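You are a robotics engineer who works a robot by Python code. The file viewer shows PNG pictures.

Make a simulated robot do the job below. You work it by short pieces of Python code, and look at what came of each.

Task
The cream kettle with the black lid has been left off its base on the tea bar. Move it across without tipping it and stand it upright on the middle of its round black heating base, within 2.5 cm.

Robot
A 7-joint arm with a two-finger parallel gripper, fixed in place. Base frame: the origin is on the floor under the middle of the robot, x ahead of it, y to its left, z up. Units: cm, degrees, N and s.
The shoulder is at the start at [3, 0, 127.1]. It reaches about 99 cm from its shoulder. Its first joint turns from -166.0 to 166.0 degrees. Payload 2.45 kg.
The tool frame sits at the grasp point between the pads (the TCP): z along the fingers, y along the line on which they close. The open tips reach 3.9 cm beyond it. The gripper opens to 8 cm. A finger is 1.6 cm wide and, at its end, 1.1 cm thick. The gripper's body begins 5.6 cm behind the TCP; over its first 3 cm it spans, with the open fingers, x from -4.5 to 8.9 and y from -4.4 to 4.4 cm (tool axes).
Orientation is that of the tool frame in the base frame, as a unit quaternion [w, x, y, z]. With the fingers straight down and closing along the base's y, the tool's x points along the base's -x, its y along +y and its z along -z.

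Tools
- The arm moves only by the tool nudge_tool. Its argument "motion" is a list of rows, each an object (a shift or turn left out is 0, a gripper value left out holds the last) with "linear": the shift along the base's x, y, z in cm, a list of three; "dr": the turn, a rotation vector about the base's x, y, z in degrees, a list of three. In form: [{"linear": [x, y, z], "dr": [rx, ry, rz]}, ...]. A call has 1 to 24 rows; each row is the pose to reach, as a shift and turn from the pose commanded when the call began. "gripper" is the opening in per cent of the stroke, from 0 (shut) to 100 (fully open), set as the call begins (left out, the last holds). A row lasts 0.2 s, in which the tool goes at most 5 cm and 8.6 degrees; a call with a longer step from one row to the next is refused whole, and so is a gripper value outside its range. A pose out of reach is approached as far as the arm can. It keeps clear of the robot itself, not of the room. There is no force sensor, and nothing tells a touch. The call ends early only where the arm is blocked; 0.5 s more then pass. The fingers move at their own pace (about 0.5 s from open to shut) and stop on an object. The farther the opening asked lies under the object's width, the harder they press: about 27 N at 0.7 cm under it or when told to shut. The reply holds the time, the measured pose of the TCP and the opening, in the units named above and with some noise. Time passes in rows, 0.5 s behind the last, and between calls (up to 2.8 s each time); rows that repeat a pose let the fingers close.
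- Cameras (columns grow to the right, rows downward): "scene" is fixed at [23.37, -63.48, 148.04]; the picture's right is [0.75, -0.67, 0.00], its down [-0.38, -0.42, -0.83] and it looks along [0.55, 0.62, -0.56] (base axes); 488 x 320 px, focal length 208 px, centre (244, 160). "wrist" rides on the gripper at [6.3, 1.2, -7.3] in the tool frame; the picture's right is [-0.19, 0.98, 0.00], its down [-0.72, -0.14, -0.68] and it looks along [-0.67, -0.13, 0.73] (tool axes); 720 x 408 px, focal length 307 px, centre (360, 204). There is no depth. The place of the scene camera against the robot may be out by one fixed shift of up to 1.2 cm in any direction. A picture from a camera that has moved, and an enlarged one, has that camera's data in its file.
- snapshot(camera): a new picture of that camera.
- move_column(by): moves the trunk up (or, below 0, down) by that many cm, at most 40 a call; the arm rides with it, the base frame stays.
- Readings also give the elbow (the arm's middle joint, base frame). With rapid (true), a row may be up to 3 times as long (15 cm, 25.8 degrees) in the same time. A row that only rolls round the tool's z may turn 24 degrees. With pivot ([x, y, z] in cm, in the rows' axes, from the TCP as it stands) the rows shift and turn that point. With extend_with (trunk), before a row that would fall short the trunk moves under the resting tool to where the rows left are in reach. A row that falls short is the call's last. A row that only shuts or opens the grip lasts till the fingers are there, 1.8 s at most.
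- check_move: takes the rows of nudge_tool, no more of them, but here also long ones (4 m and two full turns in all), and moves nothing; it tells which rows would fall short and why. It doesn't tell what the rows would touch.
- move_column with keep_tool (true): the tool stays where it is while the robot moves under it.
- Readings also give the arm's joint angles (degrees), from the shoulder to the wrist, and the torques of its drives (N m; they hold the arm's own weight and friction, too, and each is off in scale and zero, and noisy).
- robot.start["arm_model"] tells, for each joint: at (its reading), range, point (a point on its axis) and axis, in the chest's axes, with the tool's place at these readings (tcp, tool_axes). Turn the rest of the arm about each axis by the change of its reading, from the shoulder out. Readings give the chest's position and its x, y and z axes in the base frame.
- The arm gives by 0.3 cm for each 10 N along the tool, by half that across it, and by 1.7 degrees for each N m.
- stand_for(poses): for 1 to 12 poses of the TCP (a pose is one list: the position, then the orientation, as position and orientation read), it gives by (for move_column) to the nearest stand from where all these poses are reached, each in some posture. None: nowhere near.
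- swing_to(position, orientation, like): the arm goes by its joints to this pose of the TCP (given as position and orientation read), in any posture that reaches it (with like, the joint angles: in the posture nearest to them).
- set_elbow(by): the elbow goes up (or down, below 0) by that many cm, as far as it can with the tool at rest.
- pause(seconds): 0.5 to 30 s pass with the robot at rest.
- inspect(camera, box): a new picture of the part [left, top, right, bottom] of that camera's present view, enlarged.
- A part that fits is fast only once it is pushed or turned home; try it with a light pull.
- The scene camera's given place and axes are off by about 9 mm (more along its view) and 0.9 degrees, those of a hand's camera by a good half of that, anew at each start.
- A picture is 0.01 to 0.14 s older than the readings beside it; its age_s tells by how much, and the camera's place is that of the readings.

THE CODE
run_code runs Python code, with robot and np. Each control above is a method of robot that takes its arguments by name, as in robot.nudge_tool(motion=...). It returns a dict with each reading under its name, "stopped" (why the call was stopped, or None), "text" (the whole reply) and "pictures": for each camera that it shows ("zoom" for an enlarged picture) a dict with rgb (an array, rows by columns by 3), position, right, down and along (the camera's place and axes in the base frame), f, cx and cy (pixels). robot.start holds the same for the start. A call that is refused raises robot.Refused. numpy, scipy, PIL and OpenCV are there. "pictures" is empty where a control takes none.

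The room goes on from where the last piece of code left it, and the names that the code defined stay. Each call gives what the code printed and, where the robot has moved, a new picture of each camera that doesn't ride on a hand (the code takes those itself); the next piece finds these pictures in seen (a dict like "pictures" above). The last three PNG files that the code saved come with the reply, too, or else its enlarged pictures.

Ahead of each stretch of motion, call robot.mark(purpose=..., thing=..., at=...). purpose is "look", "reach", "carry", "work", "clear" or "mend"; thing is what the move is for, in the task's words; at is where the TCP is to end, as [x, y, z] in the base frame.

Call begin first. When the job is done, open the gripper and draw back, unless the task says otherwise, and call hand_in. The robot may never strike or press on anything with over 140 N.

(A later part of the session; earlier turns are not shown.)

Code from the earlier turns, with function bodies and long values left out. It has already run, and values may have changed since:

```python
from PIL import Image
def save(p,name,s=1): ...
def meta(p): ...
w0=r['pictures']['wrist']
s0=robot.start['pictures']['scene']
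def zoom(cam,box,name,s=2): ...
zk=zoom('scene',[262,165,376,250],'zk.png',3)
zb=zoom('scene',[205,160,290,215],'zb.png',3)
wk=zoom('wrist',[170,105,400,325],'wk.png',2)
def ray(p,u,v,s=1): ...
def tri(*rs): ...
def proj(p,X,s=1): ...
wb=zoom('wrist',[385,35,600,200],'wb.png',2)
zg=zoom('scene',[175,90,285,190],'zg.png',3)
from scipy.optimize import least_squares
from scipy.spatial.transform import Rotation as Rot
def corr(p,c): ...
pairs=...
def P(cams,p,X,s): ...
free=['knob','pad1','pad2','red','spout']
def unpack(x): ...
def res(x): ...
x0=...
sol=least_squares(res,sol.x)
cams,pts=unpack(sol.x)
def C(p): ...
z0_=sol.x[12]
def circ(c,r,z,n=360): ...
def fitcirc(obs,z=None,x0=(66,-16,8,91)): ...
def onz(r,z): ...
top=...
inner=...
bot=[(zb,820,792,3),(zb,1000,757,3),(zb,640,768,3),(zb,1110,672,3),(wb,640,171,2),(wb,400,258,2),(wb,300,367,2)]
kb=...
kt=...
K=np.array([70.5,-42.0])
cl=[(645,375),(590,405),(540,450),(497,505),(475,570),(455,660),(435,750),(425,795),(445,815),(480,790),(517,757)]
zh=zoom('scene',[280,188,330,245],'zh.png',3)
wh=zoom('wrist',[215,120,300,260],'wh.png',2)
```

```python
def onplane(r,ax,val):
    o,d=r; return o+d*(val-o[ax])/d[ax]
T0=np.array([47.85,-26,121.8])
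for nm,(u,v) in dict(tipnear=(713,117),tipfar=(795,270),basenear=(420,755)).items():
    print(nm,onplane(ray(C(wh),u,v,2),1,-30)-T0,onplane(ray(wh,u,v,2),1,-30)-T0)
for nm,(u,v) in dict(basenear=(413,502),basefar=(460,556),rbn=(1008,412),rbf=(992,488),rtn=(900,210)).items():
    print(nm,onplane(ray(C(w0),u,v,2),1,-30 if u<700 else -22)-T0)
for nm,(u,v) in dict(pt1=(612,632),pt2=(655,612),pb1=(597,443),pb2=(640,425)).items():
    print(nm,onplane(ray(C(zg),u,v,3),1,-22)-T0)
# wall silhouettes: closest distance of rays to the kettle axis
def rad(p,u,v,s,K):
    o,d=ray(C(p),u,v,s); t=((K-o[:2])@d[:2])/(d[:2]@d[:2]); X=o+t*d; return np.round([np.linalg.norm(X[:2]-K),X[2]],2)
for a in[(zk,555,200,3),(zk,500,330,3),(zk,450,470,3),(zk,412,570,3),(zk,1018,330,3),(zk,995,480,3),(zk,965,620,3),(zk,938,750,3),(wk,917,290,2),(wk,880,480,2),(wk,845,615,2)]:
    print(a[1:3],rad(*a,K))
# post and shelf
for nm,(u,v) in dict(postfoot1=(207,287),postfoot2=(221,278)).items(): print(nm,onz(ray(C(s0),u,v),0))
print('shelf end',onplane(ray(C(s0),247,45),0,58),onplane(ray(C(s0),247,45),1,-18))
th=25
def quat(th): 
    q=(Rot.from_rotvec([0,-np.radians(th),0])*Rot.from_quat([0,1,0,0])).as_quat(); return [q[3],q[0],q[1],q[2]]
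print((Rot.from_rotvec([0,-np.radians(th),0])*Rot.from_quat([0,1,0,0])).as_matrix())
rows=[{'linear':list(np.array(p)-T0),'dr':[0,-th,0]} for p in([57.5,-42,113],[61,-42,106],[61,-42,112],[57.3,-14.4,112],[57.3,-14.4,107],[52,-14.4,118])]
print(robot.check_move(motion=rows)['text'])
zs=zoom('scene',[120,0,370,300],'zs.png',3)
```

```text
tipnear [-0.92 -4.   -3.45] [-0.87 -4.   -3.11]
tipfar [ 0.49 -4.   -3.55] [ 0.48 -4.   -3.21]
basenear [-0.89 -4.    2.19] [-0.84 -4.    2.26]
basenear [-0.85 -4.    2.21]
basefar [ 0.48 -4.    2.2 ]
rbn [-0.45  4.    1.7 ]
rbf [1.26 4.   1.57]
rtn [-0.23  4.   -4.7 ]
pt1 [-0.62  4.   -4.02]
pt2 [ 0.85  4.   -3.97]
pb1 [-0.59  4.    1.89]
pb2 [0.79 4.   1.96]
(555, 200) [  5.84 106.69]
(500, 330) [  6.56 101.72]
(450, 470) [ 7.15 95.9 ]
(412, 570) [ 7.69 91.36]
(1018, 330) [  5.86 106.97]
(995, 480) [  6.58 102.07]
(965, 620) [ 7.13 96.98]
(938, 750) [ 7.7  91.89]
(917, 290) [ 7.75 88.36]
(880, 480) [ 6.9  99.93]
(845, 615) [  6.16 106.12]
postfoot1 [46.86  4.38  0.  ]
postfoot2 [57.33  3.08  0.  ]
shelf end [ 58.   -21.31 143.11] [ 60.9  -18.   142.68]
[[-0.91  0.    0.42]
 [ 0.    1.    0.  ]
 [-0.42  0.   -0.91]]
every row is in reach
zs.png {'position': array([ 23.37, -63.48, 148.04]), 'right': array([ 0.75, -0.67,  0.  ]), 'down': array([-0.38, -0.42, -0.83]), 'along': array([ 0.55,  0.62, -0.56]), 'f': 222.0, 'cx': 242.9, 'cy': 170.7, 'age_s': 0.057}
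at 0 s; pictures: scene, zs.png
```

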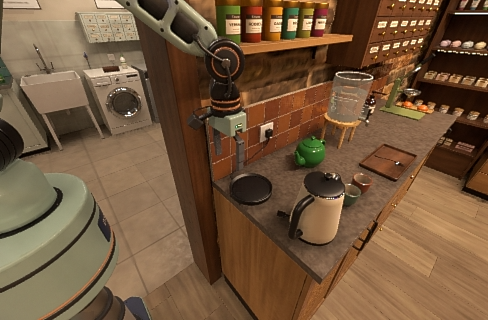

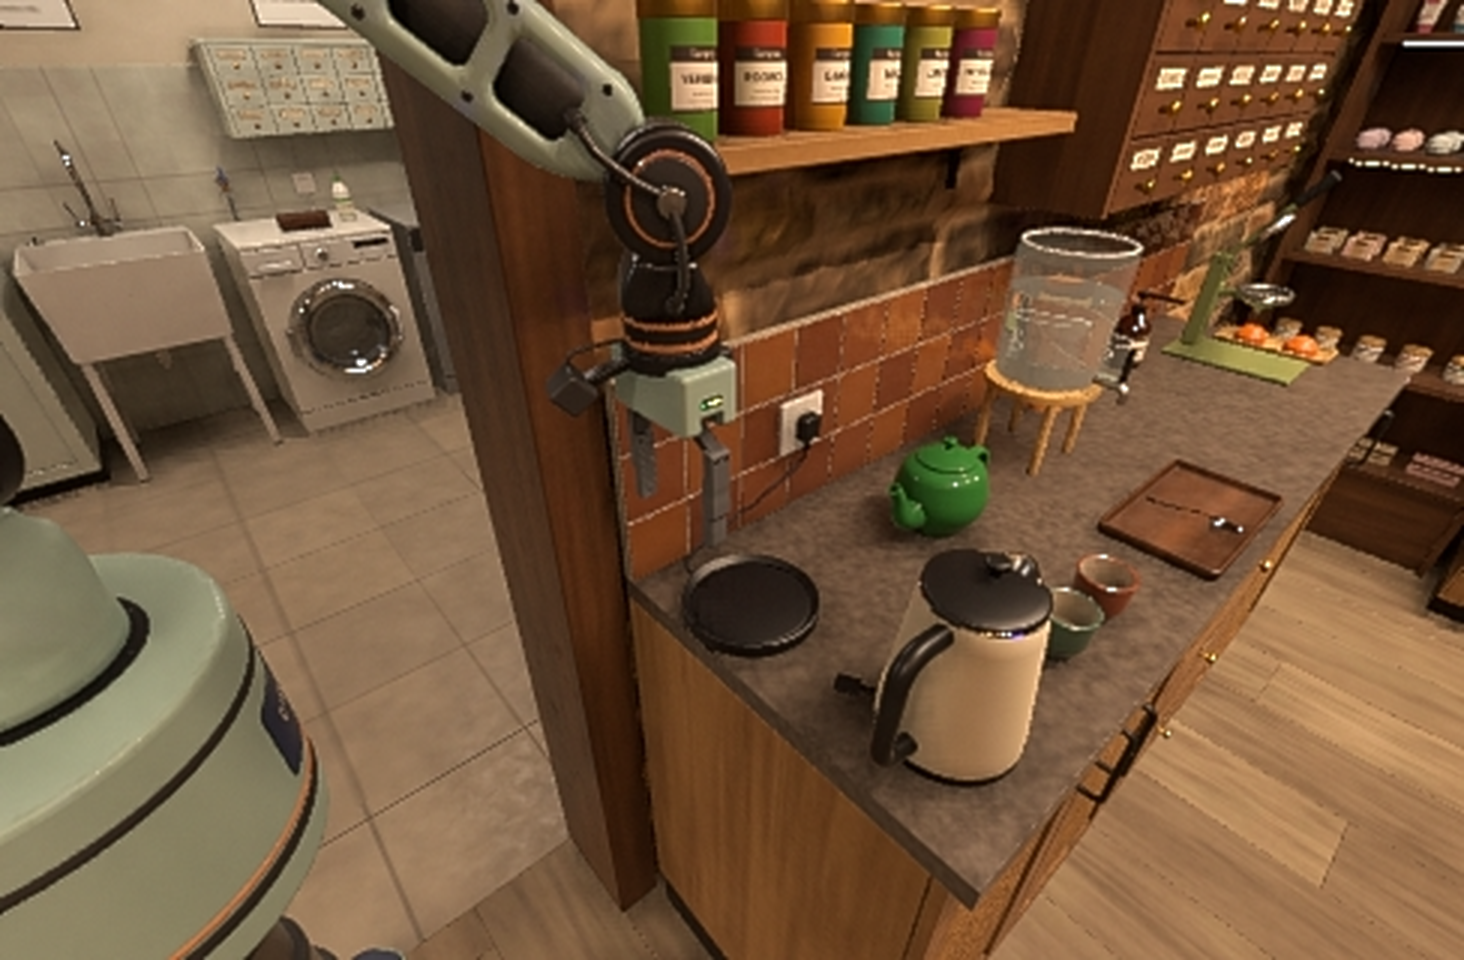

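```python
cmd={'p':np.array([47.9,-26.0,121.8]),'R':Rot.from_quat([0,1,0,0])}
def Rt(th,yaw=0): return Rot.from_rotvec([0,0,np.radians(yaw)])*Rot.from_rotvec([0,-np.radians(th),0])*Rot.from_quat([0,1,0,0])
def ease(t): return t*t*(3-2*t)
def bez(ps,t):
    ps=[np.array(p,float) for p in ps]
    while len(ps)>1: ps=[(1-t)*a+t*b for a,b in zip(ps,ps[1:])]
    return ps[0]
def go(ctrl,n,R=None,grip=None):
    R=cmd['R'] if R is None else R
    rv=np.degrees((R*cmd['R'].inv()).as_rotvec()); rows=[]
    for i in range(1,n+1):
        s=ease(i/n); rows.append({'linear':[float(v) for v in bez([cmd['p']]+ctrl,s)-cmd['p']],'dr':[float(v) for v in rv*s]})
    kw={} if grip is None else {'gripper':grip}
    r=robot.nudge_tool(motion=rows,**kw); cmd['p']=np.array(ctrl[-1],float); cmd['R']=R
    print(r['text']); return r
pre=[57.6,-42.0,114.3]
robot.mark(purpose='reach',thing='cream kettle',at=pre)
r1=go([[54.5,-40,120],pre],9,Rt(25),60)
w1=robot.snapshot(camera='wrist')['pictures']['wrist']; save(w1,'w1.png',2); print(meta(w1))
z1=zoom('scene',[255,130,375,255],'z1.png',3)
```

```text
t: 2.4
position: [57.39, -42.04, 114.12]
orientation: [0.215, 0.0, 0.977, 0.001]
grip_width: 4.8
joint angles: [50.2, 44.4, 11.6, 85.9, 15.9, 32.9, -55.2]
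joint torques: [1.44, -25.29, 3.05, -10.68, 0.42, -0.27, 0.02]
elbow: [23.28, -23.25, 153.43]
joints allow a turn about the tool's z of: [260.0, -170.0]
trunk travel left (down, up): [-30.0, 24.0]
chest position: [0.04, 0.02, 127.16]
chest axes: [[1.0, -0.0003, -0.0003], [0.0003, 1.0, 0.0001], [0.0003, -0.0001, 1.0]]
{'position': array([ 48.52, -40.81, 118.19]), 'right': array([0.17, 0.98, 0.08]), 'down': array([ 0.37, -0.14,  0.92]), 'along': array([ 0.91, -0.13, -0.38]), 'f': 307.1, 'cx': 360.0, 'cy': 204.0, 'age_s': 0.02}
z1.png {'position': array([ 23.37, -63.48, 148.04]), 'right': array([ 0.75, -0.67,  0.  ]), 'down': array([-0.38, -0.42, -0.83]), 'along': array([ 0.55,  0.62, -0.56]), 'f': 532.8, 'cx': 62.2, 'cy': 76.8, 'age_s': 0.062}
at 2 s; pictures: scene, w1.png, z1.png
```

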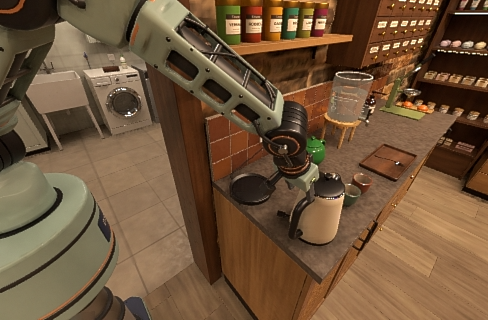

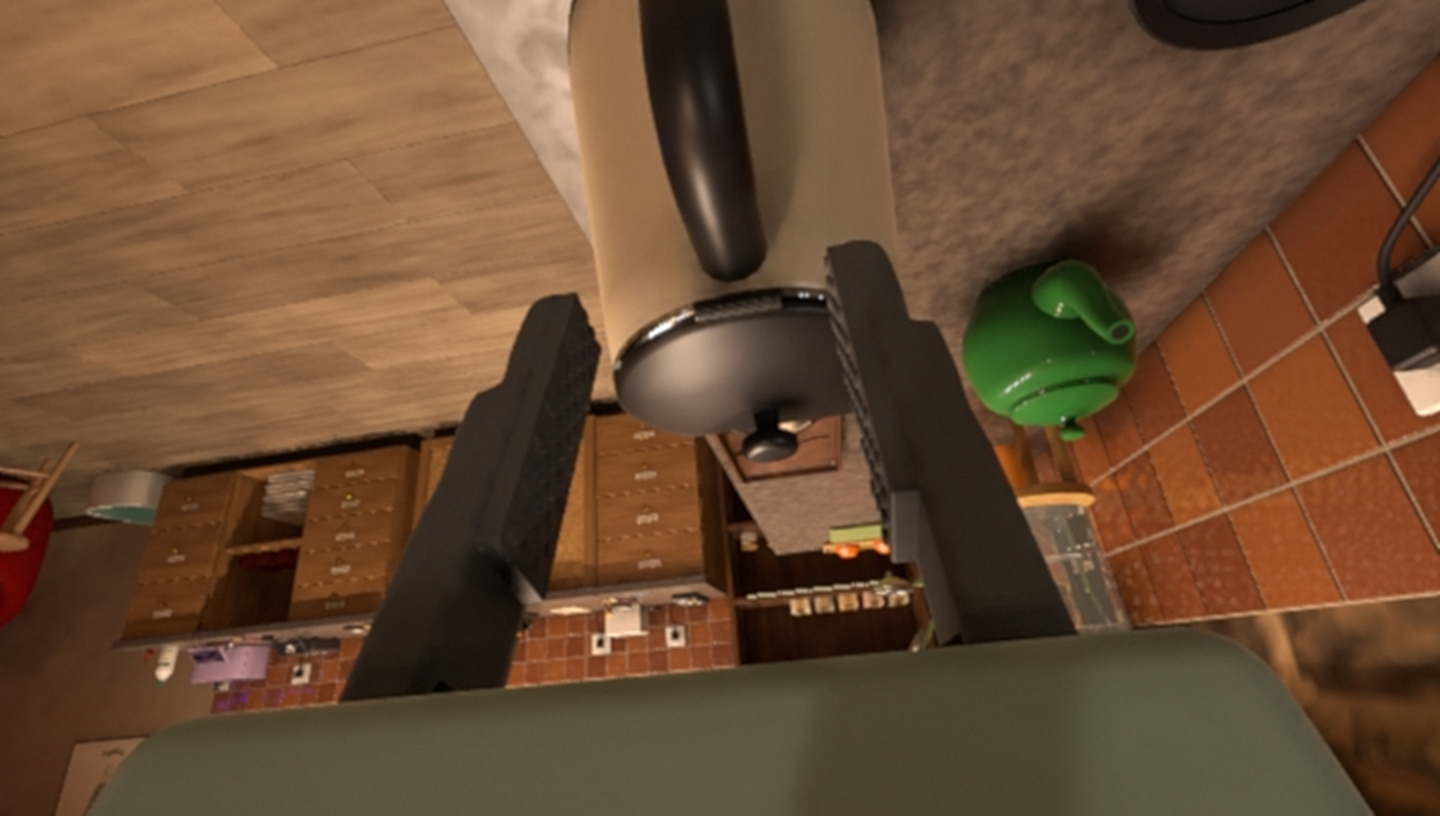

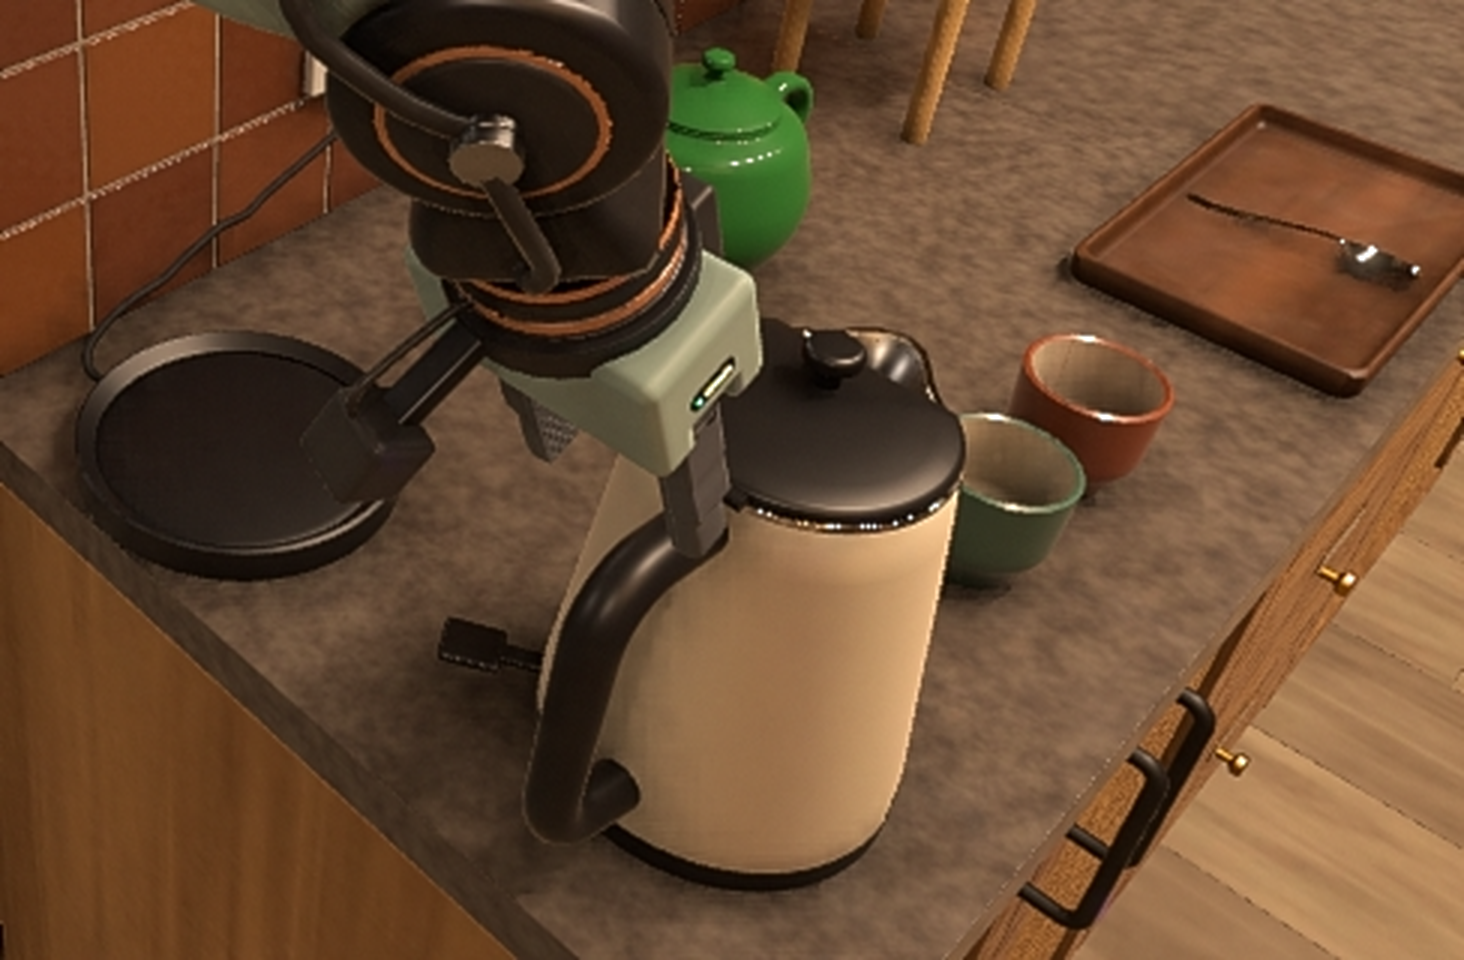

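```python
w1a=zoom('wrist',[270,90,480,290],'w1a.png',2)
w1b=zoom('wrist',[470,0,720,290],'w1b.png',2)
z1a=zoom('scene',[280,165,345,210],'z1a.png',3)
for k in('right','down','along'): print(np.round(w1[k],4).tolist())
```

```text
w1a.png {'position': array([ 48.52, -40.81, 118.19]), 'right': array([0.17, 0.98, 0.08]), 'down': array([ 0.37, -0.14,  0.92]), 'along': array([ 0.91, -0.13, -0.38]), 'f': 626.4, 'cx': 329.4, 'cy': 232.6, 'age_s': 0.02}
w1b.png {'position': array([ 48.52, -40.81, 118.19]), 'right': array([0.17, 0.98, 0.08]), 'down': array([ 0.37, -0.14,  0.92]), 'along': array([ 0.91, -0.13, -0.38]), 'f': 432.0, 'cx': 213.5, 'cy': 287.0, 'age_s': 0.02}
z1a.png {'position': array([ 23.37, -63.48, 148.04]), 'right': array([ 0.75, -0.67,  0.  ]), 'down': array([-0.38, -0.42, -0.83]), 'along': array([ 0.55,  0.62, -0.56]), 'f': 1480.1, 'cx': -243.1, 'cy': -35.6, 'age_s': 0.062}
[0.1748, 0.9811, 0.0825]
[0.3667, -0.1427, 0.9194]
[0.9137, -0.1304, -0.3847]
at 2 s; pictures: w1a.png, w1b.png, z1a.png
```

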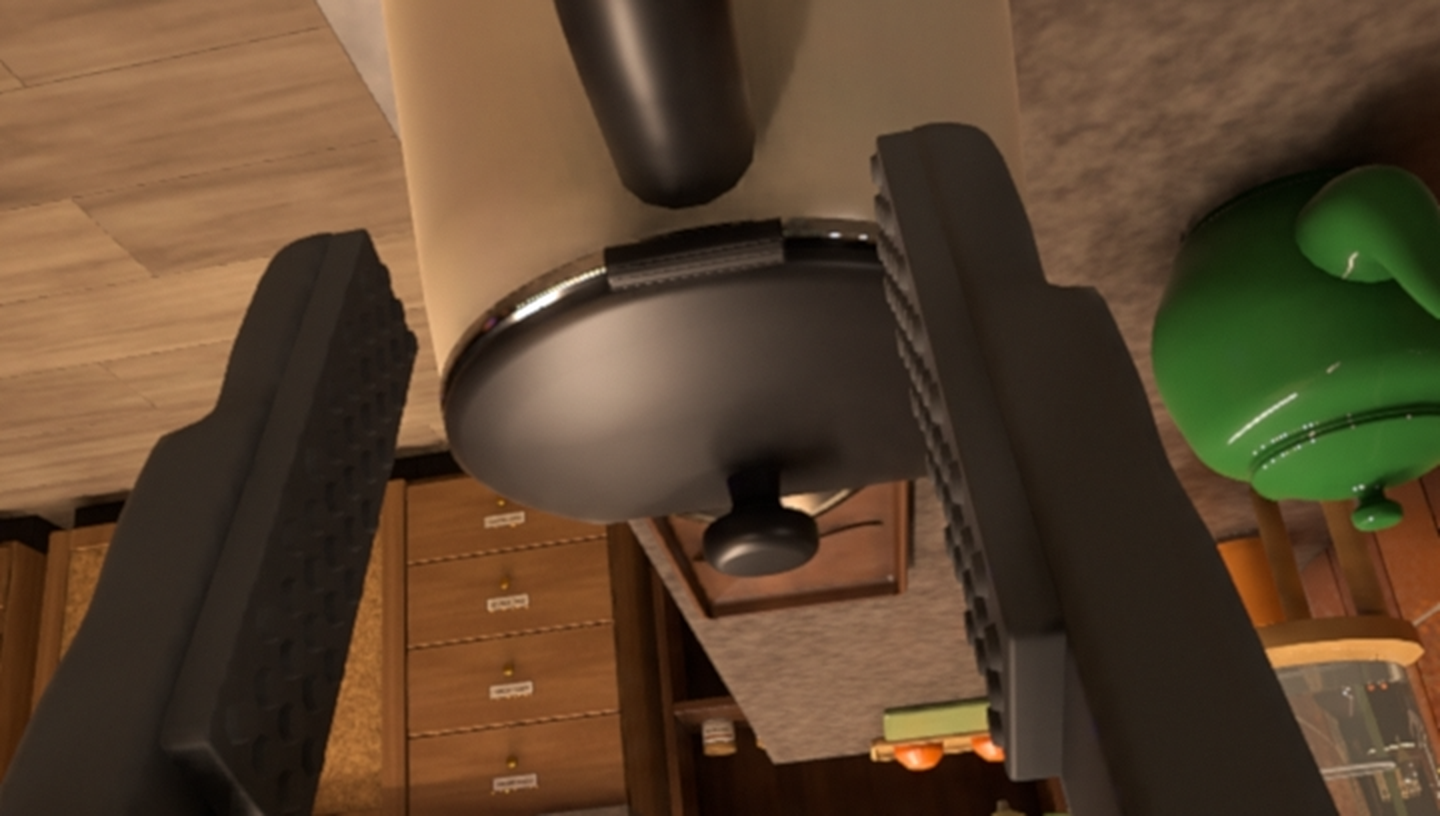

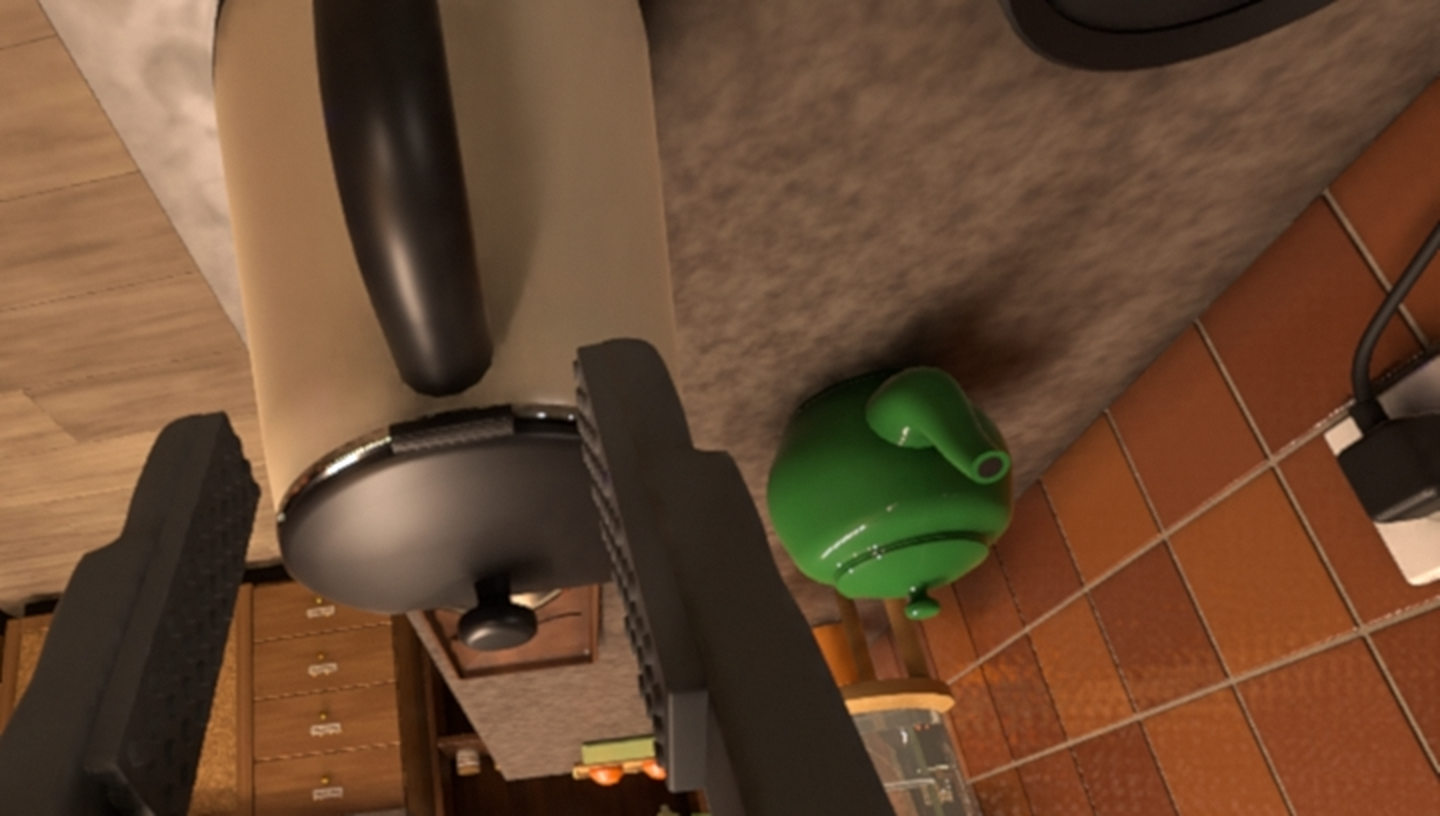

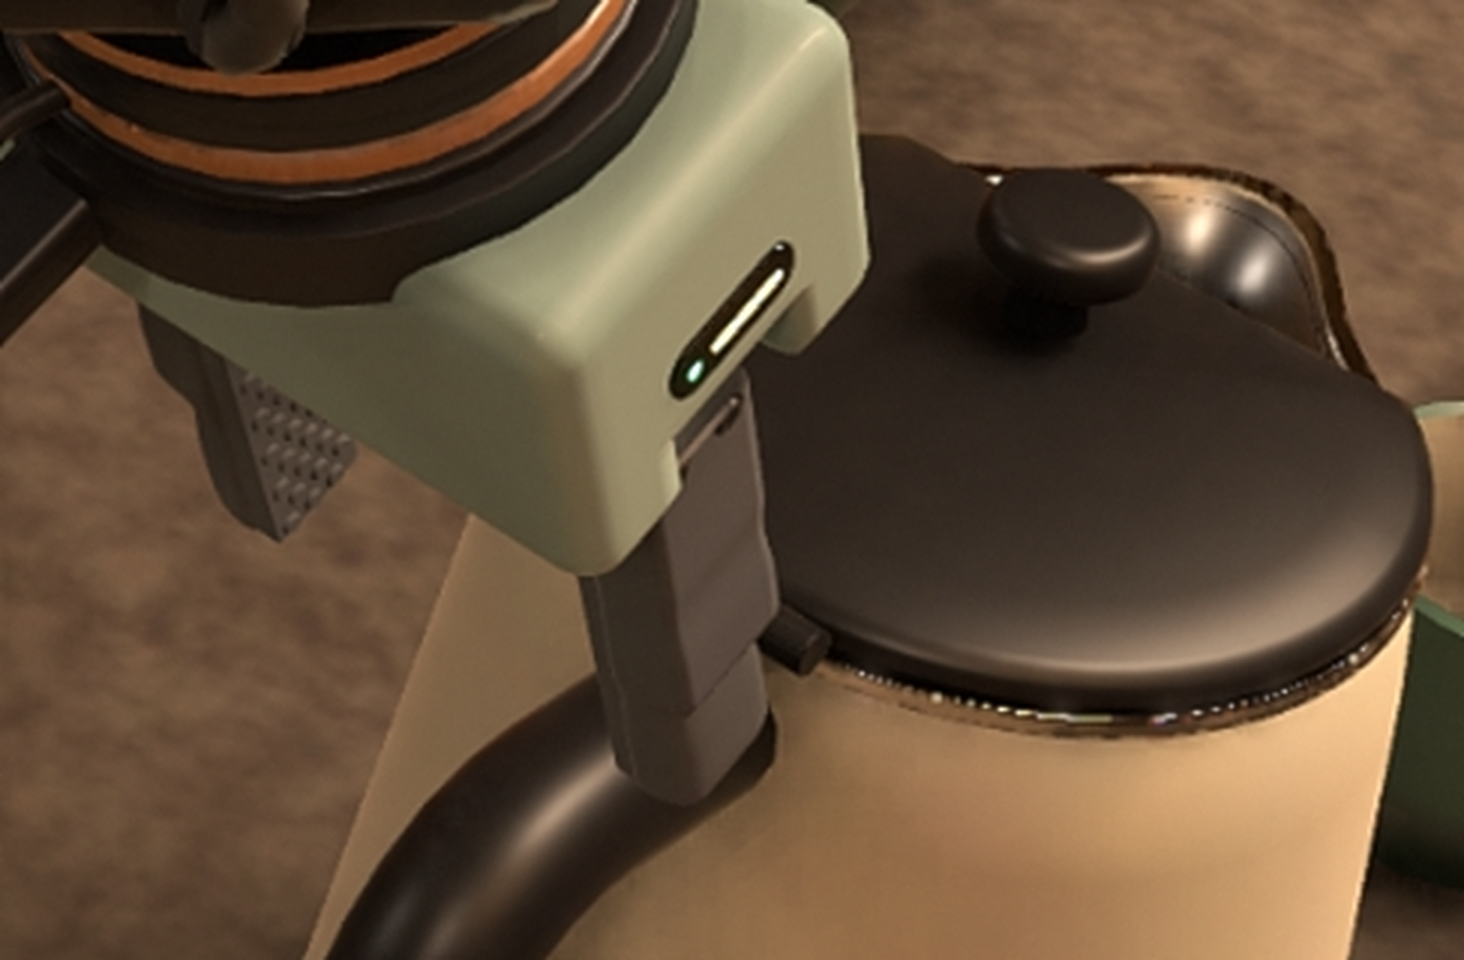

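```python
def isS(p): return p['position'][2]>147 and p['position'][1]<-60
def Cc(p,cams):
    if isS(p): return corr(p,cams[0])
    B=np.c_[p['right'],p['down'],p['along']]; c=cams[1]
    return corr(p,np.r_[B@c[:3],B@c[3:]])
def tool(r):
    q=r['orientation']; return np.array(r['position']),Rot.from_quat([q[1],q[2],q[3],q[0]]).as_matrix()
def toolfromcam(p):
    B=np.c_[p['right'],p['down'],p['along']]; B0=np.c_[w0['right'],w0['down'],w0['along']]
    R0=np.diag([-1.,1,-1]); R=B@B0.T@R0; off=R0.T@(w0['position']-np.array([47.86,-26.0,121.83])); return p['position']-R@off,R
TT0=toolfromcam(w0); TT1=toolfromcam(w1); print(TT1)
obs={k:list(v) for k,v in pairs.items()}
obs['knob']+=[(w1a,762,552,2),(z1a,1070,213,3)]
obs['spout']+=[(w1b,990,466,2)]
obs['h1']=[(zh,778,42,3),(wh,720,743,2),(w1a,783,243,2)]
obs['h2']=[(zh,923,127,3),(w1a,607,268,2)]
obs['tk']=[(z1,718,62,3),(w1b,922,608,2)]
grid={(1,0):[(zb,462,228,3),(wb,1062,425,2)],(2,0):[(zb,737,90,3)],(1,1):[(zg,745,628,3),(wb,1250,608,2)],
(3,0):[(zg,1040,647,3),(w1b,1326,192,2)],(4,0):[(zg,1168,585,3),(w1b,1198,322,2)],(5,0):[(zg,1283,525,3),(w1b,1108,410,2)],
(4,1):[(zg,1182,432,3),(w1b,1271,461,2)],(5,1):[(zg,1298,381,3),(w1b,1164,536,2)],(4,2):[(zg,1197,262,3),(w1b,1364,630,2)],(5,2):[(zg,1321,213,3),(w1b,1230,682,2)]}
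for k in('t1','t2','t3','t4'): obs.pop(k)
free2=['knob','pad1','pad2','red','spout','h1','h2','tk']
def unpack2(x):
    cams=(x[0:6],x[6:12]); z0,ocx,ocy,yaw,W,th,tw,hh,dl,hw,pb=x[12:23]
    ex=np.array([np.cos(np.radians(yaw)),np.sin(np.radians(yaw)),0]); ey=np.array([-ex[1],ex[0],0]); ez=np.array([0,0,1.])
    oc=np.array([ocx,ocy,z0]); wc=oc+W*ey
    pts={'oc':oc,'oc2':oc-th*ez,'wc':wc}
    for (i,j) in grid: pts[(i,j)]=wc+i*tw*ex+j*hh*ez
    for i,k in enumerate(free2): pts[k]=x[23+3*i:26+3*i]
    return cams,pts,dl,hw,pb
def res2(x,show=False):
    cams,pts,dl,hw,pb=unpack2(x); r=[]
    def add(nm,X,o,sig):
        p,u,v,s=o; e=(proj(Cc(p,cams),X,s)[0]-[u,v])/s/p['f']/sig; r.extend(e)
        if show and abs(e).max()>1.2: print(nm,o[1:3],e)
    for k,os in {**obs,**grid}.items():
        for o in os: add(k,pts[k],o,0.002)
    F=[(TT0,[0,-4.55,3.9],(zb,597,168,3),.003),(TT0,[0,4.55,3.9],(zg,623,613,3),.003),
       (TT1,[hw,2.4,3.9+dl],(z1a,280,540,3),.003),(TT1,[-hw,2.4,3.9+dl],(z1a,357,457,3),.003),(TT1,[0,-2.95,3.9+dl],(z1a,695,748,3),.004),
       (TT0,[hw,-4,3.9],(wh,713,117,2),.006),(TT0,[-hw,-4,3.9],(wh,795,270,2),.01),(TT0,[hw,-4,pb],(wh,420,755,2),.008),(TT0,[hw,4,pb],(w0,1008,412,2),.008),(TT0,[-hw,4,pb],(w0,992,488,2),.01),(TT0,[hw,4,3.9],(wb,513,345,2),.006),
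       (TT1,[hw,-2.4,3.9+dl],(w1a,367,230,2),.006),(TT1,[-hw,-2.4,3.9+dl],(w1a,416,340,2),.01),(TT1,[hw,2.4,3.9+dl],(w1a,877,138,2),.006),(TT1,[hw,2.4,pb+dl],(w1a,1010,637,2),.008),(TT1,[-hw,2.4,pb+dl],(w1a,1010,780,2),.01),(TT1,[hw,-2.4,pb+dl],(w1a,210,745,2),.008)]
    for (t,R),v,o,sg in F: add(('F',v),t+R@np.array(v),o,sg)
    r+=list(x[0:3]/1.0)+list(x[3:6]/0.6)+list(x[6:9]/0.35)+list(x[9:12]/0.35)
    return np.array(r)
x0=np.r_[cams[0],np.zeros(6),88.3,57.9,-54.2,0,54.3,3.4,9.9,9.7,0.5,0.75,-2,np.concatenate([tri(*[ray(*o) for o in obs[k]])[0] for k in free2])]
sol2=least_squares(res2,x0,loss='soft_l1'); cams2,pts2,dl,hw,pb=unpack2(sol2.x); res2(sol2.x,True)
print(sol2.x[:23],sol2.cost); print({k:v for k,v in pts2.items() if isinstance(k,str)})
def C(p): return Cc(p,cams2)
z0_=sol2.x[12]
top2=top+[(w1b,1100,71,2),(w1b,1020,38,2),(w1b,1250,37,2)]
print('base top',fitcirc(top2)); print('base plate',fitcirc(inner)); print('base bottom',fitcirc(bot,z0_))
print('kettle bottom',fitcirc(kb,z0_,(70,-42,7,90)))
print('kettle rim',fitcirc(kt+[(w1a,850,235,2),(w1a,540,298,2),(w1a,470,345,2)],None,(70,-42,7,107)))
```

```text
(array([ 57.31, -41.98, 114.19]), array([[-0.91, -0.  ,  0.42],
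       [ 0.  ,  1.  ,  0.  ],
       [-0.42,  0.  , -0.91]]))
(1, 1) (1250, 608) [0.14 1.26]
(4, 1) (1271, 461) [1.29 0.92]
[ -0.87   1.35   0.68  -0.31   0.36   1.38   0.34  -0.08  -0.25   0.41  -0.1    0.1   88.    58.01 -54.35  -0.12  54.54   3.43   9.93   9.79  -0.99
   0.7   -1.93] 14.572781185766308
{'oc': array([ 58.01, -54.35,  88.  ]), 'oc2': array([ 58.01, -54.35,  84.56]), 'wc': array([58.13,  0.2 , 88.  ]), 'knob': array([ 72.21, -41.93, 110.19]), 'pad1': array([ 63.64, -31.73,  90.22]), 'pad2': array([ 65.59, -30.64,  90.31]), 'red': array([100.76, -43.99,  94.47]), 'spout': array([ 89.93, -18.07,  99.05]), 'h1': array([ 64.88, -40.58, 107.75]), 'h2': array([ 64.79, -43.33, 107.74]), 'tk': array([101.8 , -18.3 , 102.22])}
base top (array([ 67.07, -14.23,   8.93,  89.93]), array([ 0.06, -0.02, -0.01, -0.01,  0.1 ,  0.08, -0.12, -0.08,  0.  , -0.01,  0.11, -0.11, -0.05,  0.07,  0.08, -0.1 , -0.  ]))
base plate (array([ 66.95, -14.31,   7.82,  89.39]), array([-0.04,  0.04,  0.03, -0.04,  0.02, -0.02,  0.02, -0.02, -0.  ]))
base bottom (array([ 67.17, -14.15,   9.11,  91.  ]), array([-0.05,  0.09, -0.03, -0.05,  0.03, -0.03,  0.04,  0.  ]))
kettle bottom (array([ 71.18, -41.95,   7.81,  90.  ]), array([-0.05, -0.05,  0.03,  0.04, -0.02,  0.06,  0.01, -0.04,  0.02,  0.  ]))
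kettle rim (array([ 70.79, -41.98,   5.89, 107.52]), array([-0.05,  0.05,  0.05, -0.  ,  0.03,  0.03,  0.07, -0.03, -0.07,  0.02,  0.08, -0.11, -0.07,  0.  ]))
at 2 s; pictures: none, as the robot has not moved
```

```python
K=np.array([70.85,-41.97])
S=np.array([rad(*a,K) for a in[(zk,555,200,3),(zk,500,330,3),(zk,450,470,3),(zk,412,570,3),(zk,1018,330,3),(zk,995,480,3),(zk,965,620,3),(zk,938,750,3),(wk,880,480,2),(wk,845,615,2),(w1a,385,0,2),(w1a,412,250,2),(w1a,1008,0,2),(w1a,1020,170,2),(w1b,215,80,2),(w1b,648,50,2)]]); print(S.T)
print(np.polyfit(S[:,1]-102,S[:,0],1))
# fit tube centreline (in plane y=yh) to silhouettes
from scipy.interpolate import CubicSpline
sil=[(zh,u,v,3) for u,v in[(780,122),(720,160),(660,208),(600,275),(550,350),(520,430),(495,540),(470,660),(445,770),(880,232),(820,268),(760,312),(710,370),(670,440),(640,540),(610,650),(585,730)]]
sil+=[(w1b,u,v,2) for u,v in[(313,10),(322,110),(338,190),(362,270),(395,360),(439,10),(452,120),(467,200),(480,280),(491,345)]]
def center(x):
    z1_,z2_,r3,z3_,r4,z4_,rv,yh=x[:8]
    cp=np.array([(5.5,z1_),(8.2,z2_),(r3,z3_),(r4,z4_),(rv,101.5),(rv,98),(rv,95.5),(rv-.1,93.8)])
    t=np.r_[0,np.cumsum(np.linalg.norm(np.diff(cp,axis=0),axis=1))]; c=CubicSpline(t,cp)(np.linspace(0,t[-1],400))
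    return np.c_[K[0]-c[:,0],np.full(400,yh),c[:,1]]
def f(x):
    c=center(x); r=[]
    for o_ in sil:
        o,d=ray(C(o_[0]),*o_[1:]); r.append(np.linalg.norm(np.cross(c-o,d),axis=1).min()-x[8])
    return np.r_[r,0.05*(x-xi)]
xi=np.array([105.5,106,10.3,105.7,11.7,104.6,12.1,-42,1.15]); s=least_squares(f,xi); print(s.x,s.fun[:27]); hc=center(s.x); print(hc[::20])
```

```text
[[  5.83   6.57   7.18   7.73   5.97   6.71   7.26   7.83   6.88   6.15   6.89   6.35   6.73   6.19   7.69   7.65]
 [106.38 101.34  95.44  90.84 106.66 101.69  96.53  91.36  99.52 105.79  97.8  104.08 100.16 104.06  90.44  92.32]]
[-0.11  6.51]
[105.36 105.93  10.41 105.56  11.37 104.84  12.23 -41.95   1.13] [ 0.04  0.   -0.   -0.01  0.01 -0.04 -0.06 -0.02  0.07  0.02  0.04 -0.02 -0.02  0.01  0.07 -0.   -0.11 -0.02  0.03  0.03 -0.03 -0.01  0.03 -0.02
  0.02  0.01 -0.02]
[[ 65.35 -41.95 105.36]
 [ 64.55 -41.95 105.6 ]
 [ 63.69 -41.95 105.8 ]
 [ 62.81 -41.95 105.92]
 [ 61.91 -41.95 105.93]
 [ 61.05 -41.95 105.79]
 [ 60.25 -41.95 105.46]
 [ 59.56 -41.95 104.92]
 [ 59.08 -41.95 104.22]
 [ 58.8  -41.95 103.39]
 [ 58.67 -41.95 102.5 ]
 [ 58.62 -41.95 101.59]
 [ 58.61 -41.95 100.69]
 [ 58.61 -41.95  99.82]
 [ 58.61 -41.95  98.96]
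 [ 58.62 -41.95  98.1 ]
 [ 58.61 -41.95  97.24]
 [ 58.61 -41.95  96.37]
 [ 58.62 -41.95  95.49]
 [ 58.65 -41.95  94.62]]
at 2 s; pictures: none, as the robot has not moved
```

```python
ps=np.array([robot.snapshot(camera='wrist')['pictures']['wrist']['position'] for i in range(6)]); print(ps.mean(0),ps.std(0),w1['position'])
g=[62.8,-41.95,103.55]
robot.mark(purpose='reach',thing='cream kettle',at=g)
r2=go([g],8)
w2=robot.snapshot(camera='wrist')['pictures']['wrist']; save(w2,'w2.png',2); print(meta(w2))
z2=zoom('scene',[275,160,355,225],'z2.png',3)
```

```text
[ 48.52 -40.81 118.19] [0. 0. 0.] [ 48.52 -40.81 118.19]
t: 4.6
position: [62.94, -41.94, 103.52]
orientation: [0.215, 0.0, 0.977, 0.001]
grip_width: 4.8
joint angles: [45.6, 58.7, 10.7, 75.7, 15.0, 28.0, -53.7]
joint torques: [1.62, -28.86, 3.18, -9.5, 0.39, -0.44, 0.01]
elbow: [29.3, -25.58, 144.85]
joints allow a turn about the tool's z of: [260.0, -160.0]
trunk travel left (down, up): [-30.0, 24.0]
chest position: [0.01, 0.02, 127.16]
chest axes: [[1.0, 0.0, -0.0002], [0.0, 1.0, 0.0001], [0.0002, -0.0001, 1.0]]
{'position': array([ 54.08, -40.75, 107.53]), 'right': array([0.17, 0.98, 0.08]), 'down': array([ 0.37, -0.14,  0.92]), 'along': array([ 0.91, -0.13, -0.38]), 'f': 307.1, 'cx': 360.0, 'cy': 204.0, 'age_s': 0.025}
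z2.png {'position': array([ 23.37, -63.48, 148.04]), 'right': array([ 0.75, -0.67,  0.  ]), 'down': array([-0.38, -0.42, -0.83]), 'along': array([ 0.55,  0.62, -0.56]), 'f': 1024.7, 'cx': -105.5, 'cy': 0.0, 'age_s': 0.067}
at 5 s; pictures: scene, w2.png, z2.png
```

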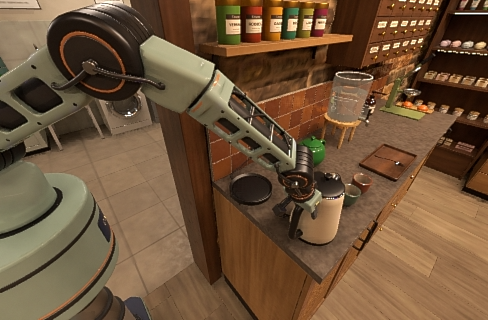

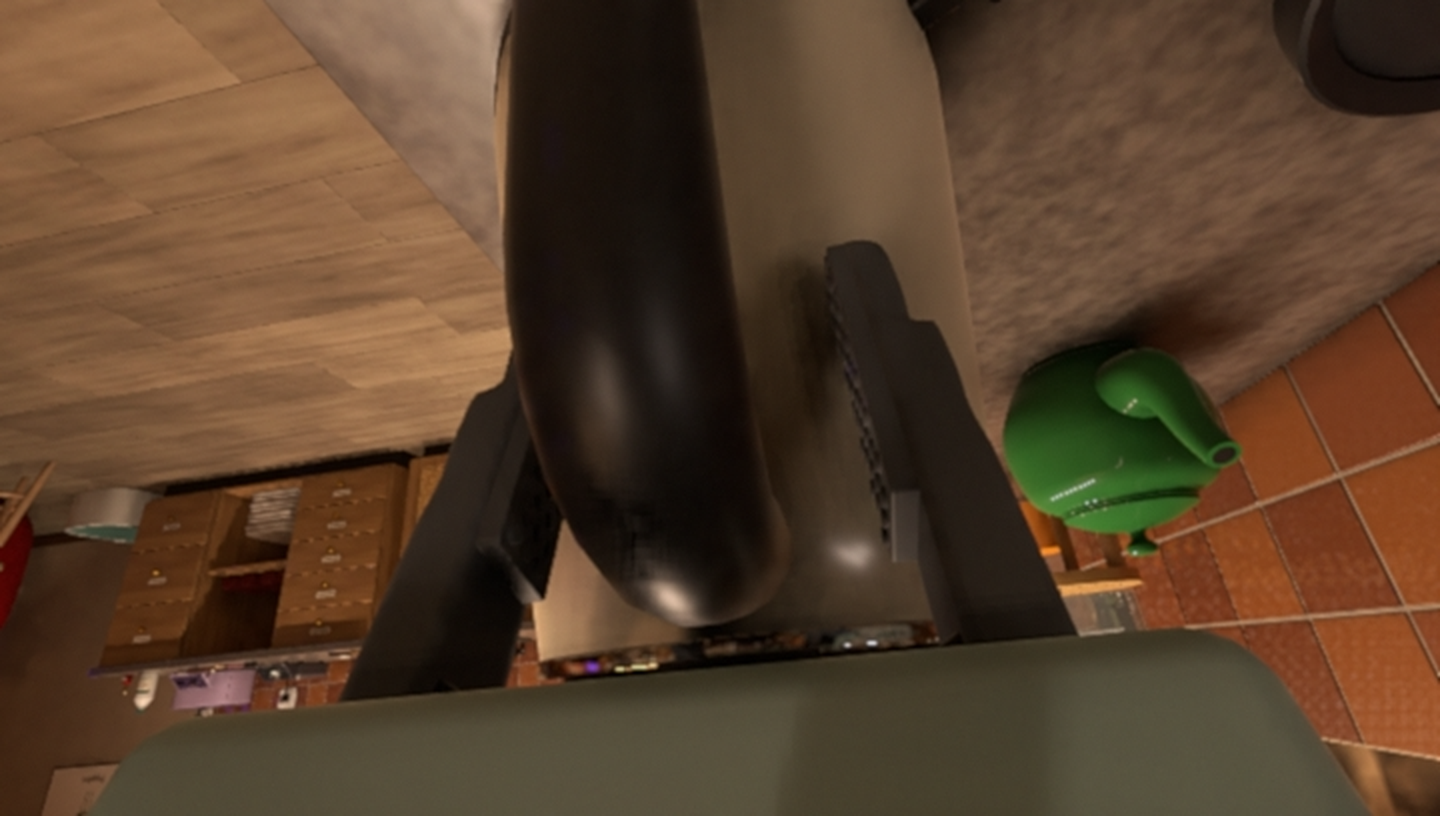

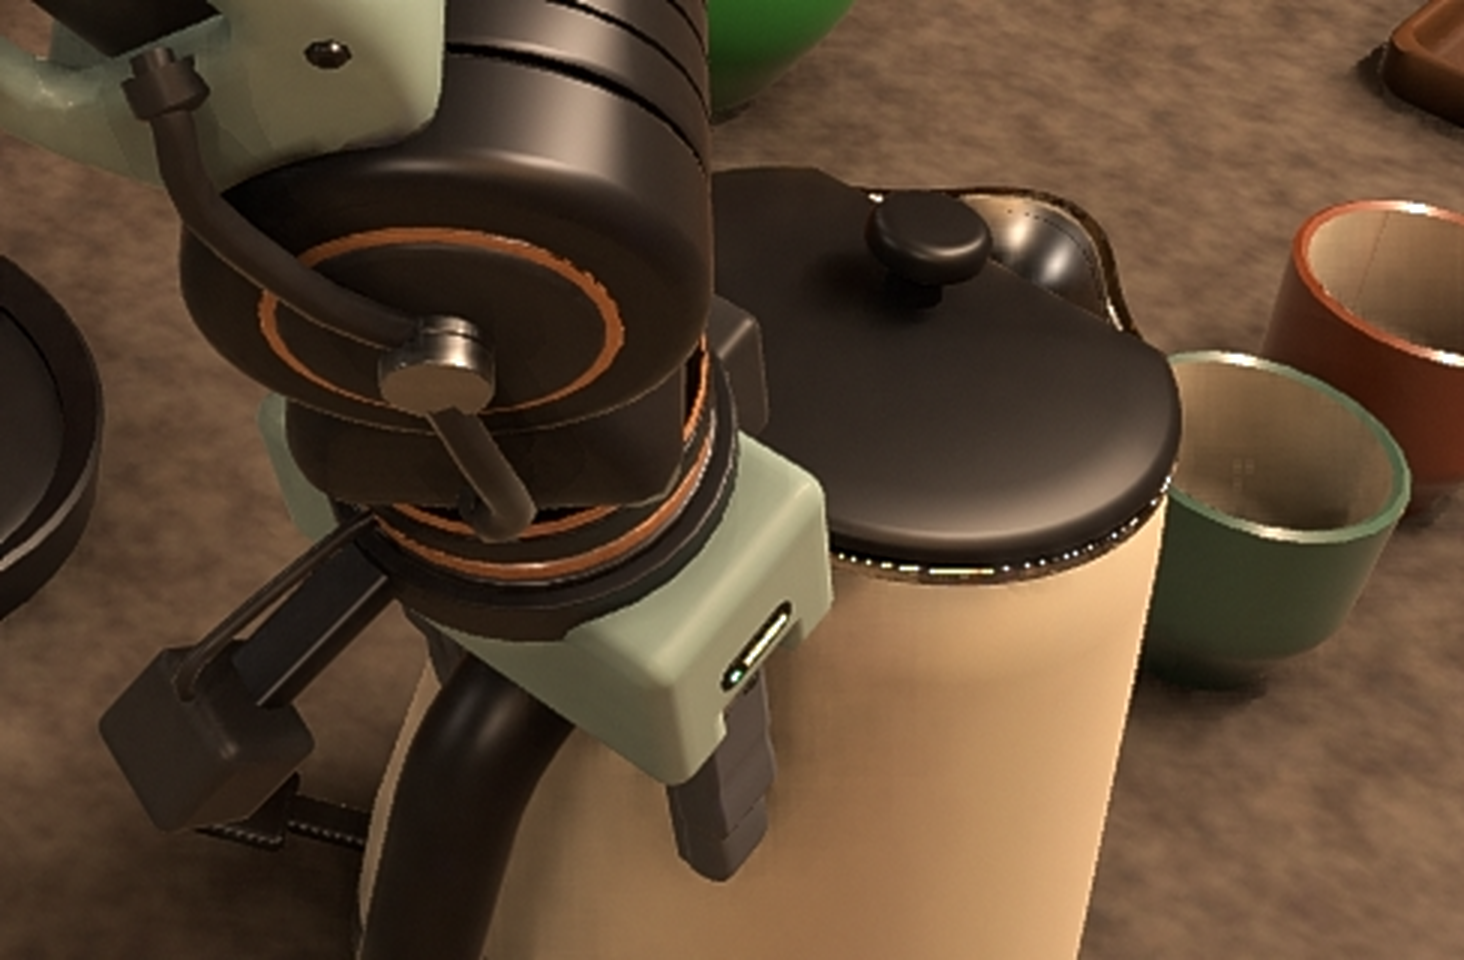

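```python
print(proj(C(z2),pts2['knob'],3))
import cv2
im=cv2.resize(w2['rgb'],None,fx=2,fy=2,interpolation=cv2.INTER_CUBIC).copy()
for dy in(-1.13,1.13):
    for u,v in proj(C(w2),hc[::8]+[0,dy,0],2): cv2.circle(im,(int(u),int(v)),2,(0,255,0),-1)
Image.fromarray(im).save('ov.png')
robot.mark(purpose='reach',thing='cream kettle',at=g)
r3=robot.nudge_tool(motion=[{'linear':[0,0,0]}],gripper=0); print(r3['text'])
w3=robot.snapshot(camera='wrist')['pictures']['wrist']; save(w3,'w3.png',2)
z3=zoom('scene',[262,165,376,250],'z3.png',3)
```

```text
[[930.26 226.79]]
t: 5.5
position: [62.75, -41.85, 103.45]
orientation: [0.214, -0.001, 0.977, 0.001]
grip_width: 2.37
joint angles: [45.7, 58.8, 10.8, 75.7, 15.0, 28.0, -53.8]
joint torques: [1.21, -29.44, 3.75, -11.25, 0.48, -0.57, -0.03]
elbow: [28.77, -25.55, 144.96]
joints allow a turn about the tool's z of: [260.0, -160.0]
trunk travel left (down, up): [-30.0, 24.0]
chest position: [0.02, 0.02, 127.16]
chest axes: [[1.0, 0.0003, -0.0003], [-0.0003, 1.0, 0.0001], [0.0003, -0.0001, 1.0]]
z3.png {'position': array([ 23.37, -63.48, 148.04]), 'right': array([ 0.75, -0.67,  0.  ]), 'down': array([-0.38, -0.42, -0.83]), 'along': array([ 0.55,  0.62, -0.56]), 'f': 783.6, 'cx': -38.4, 'cy': -18.8, 'age_s': 0.102}
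at 6 s; pictures: scene, ov.png, w3.png, z3.png
```

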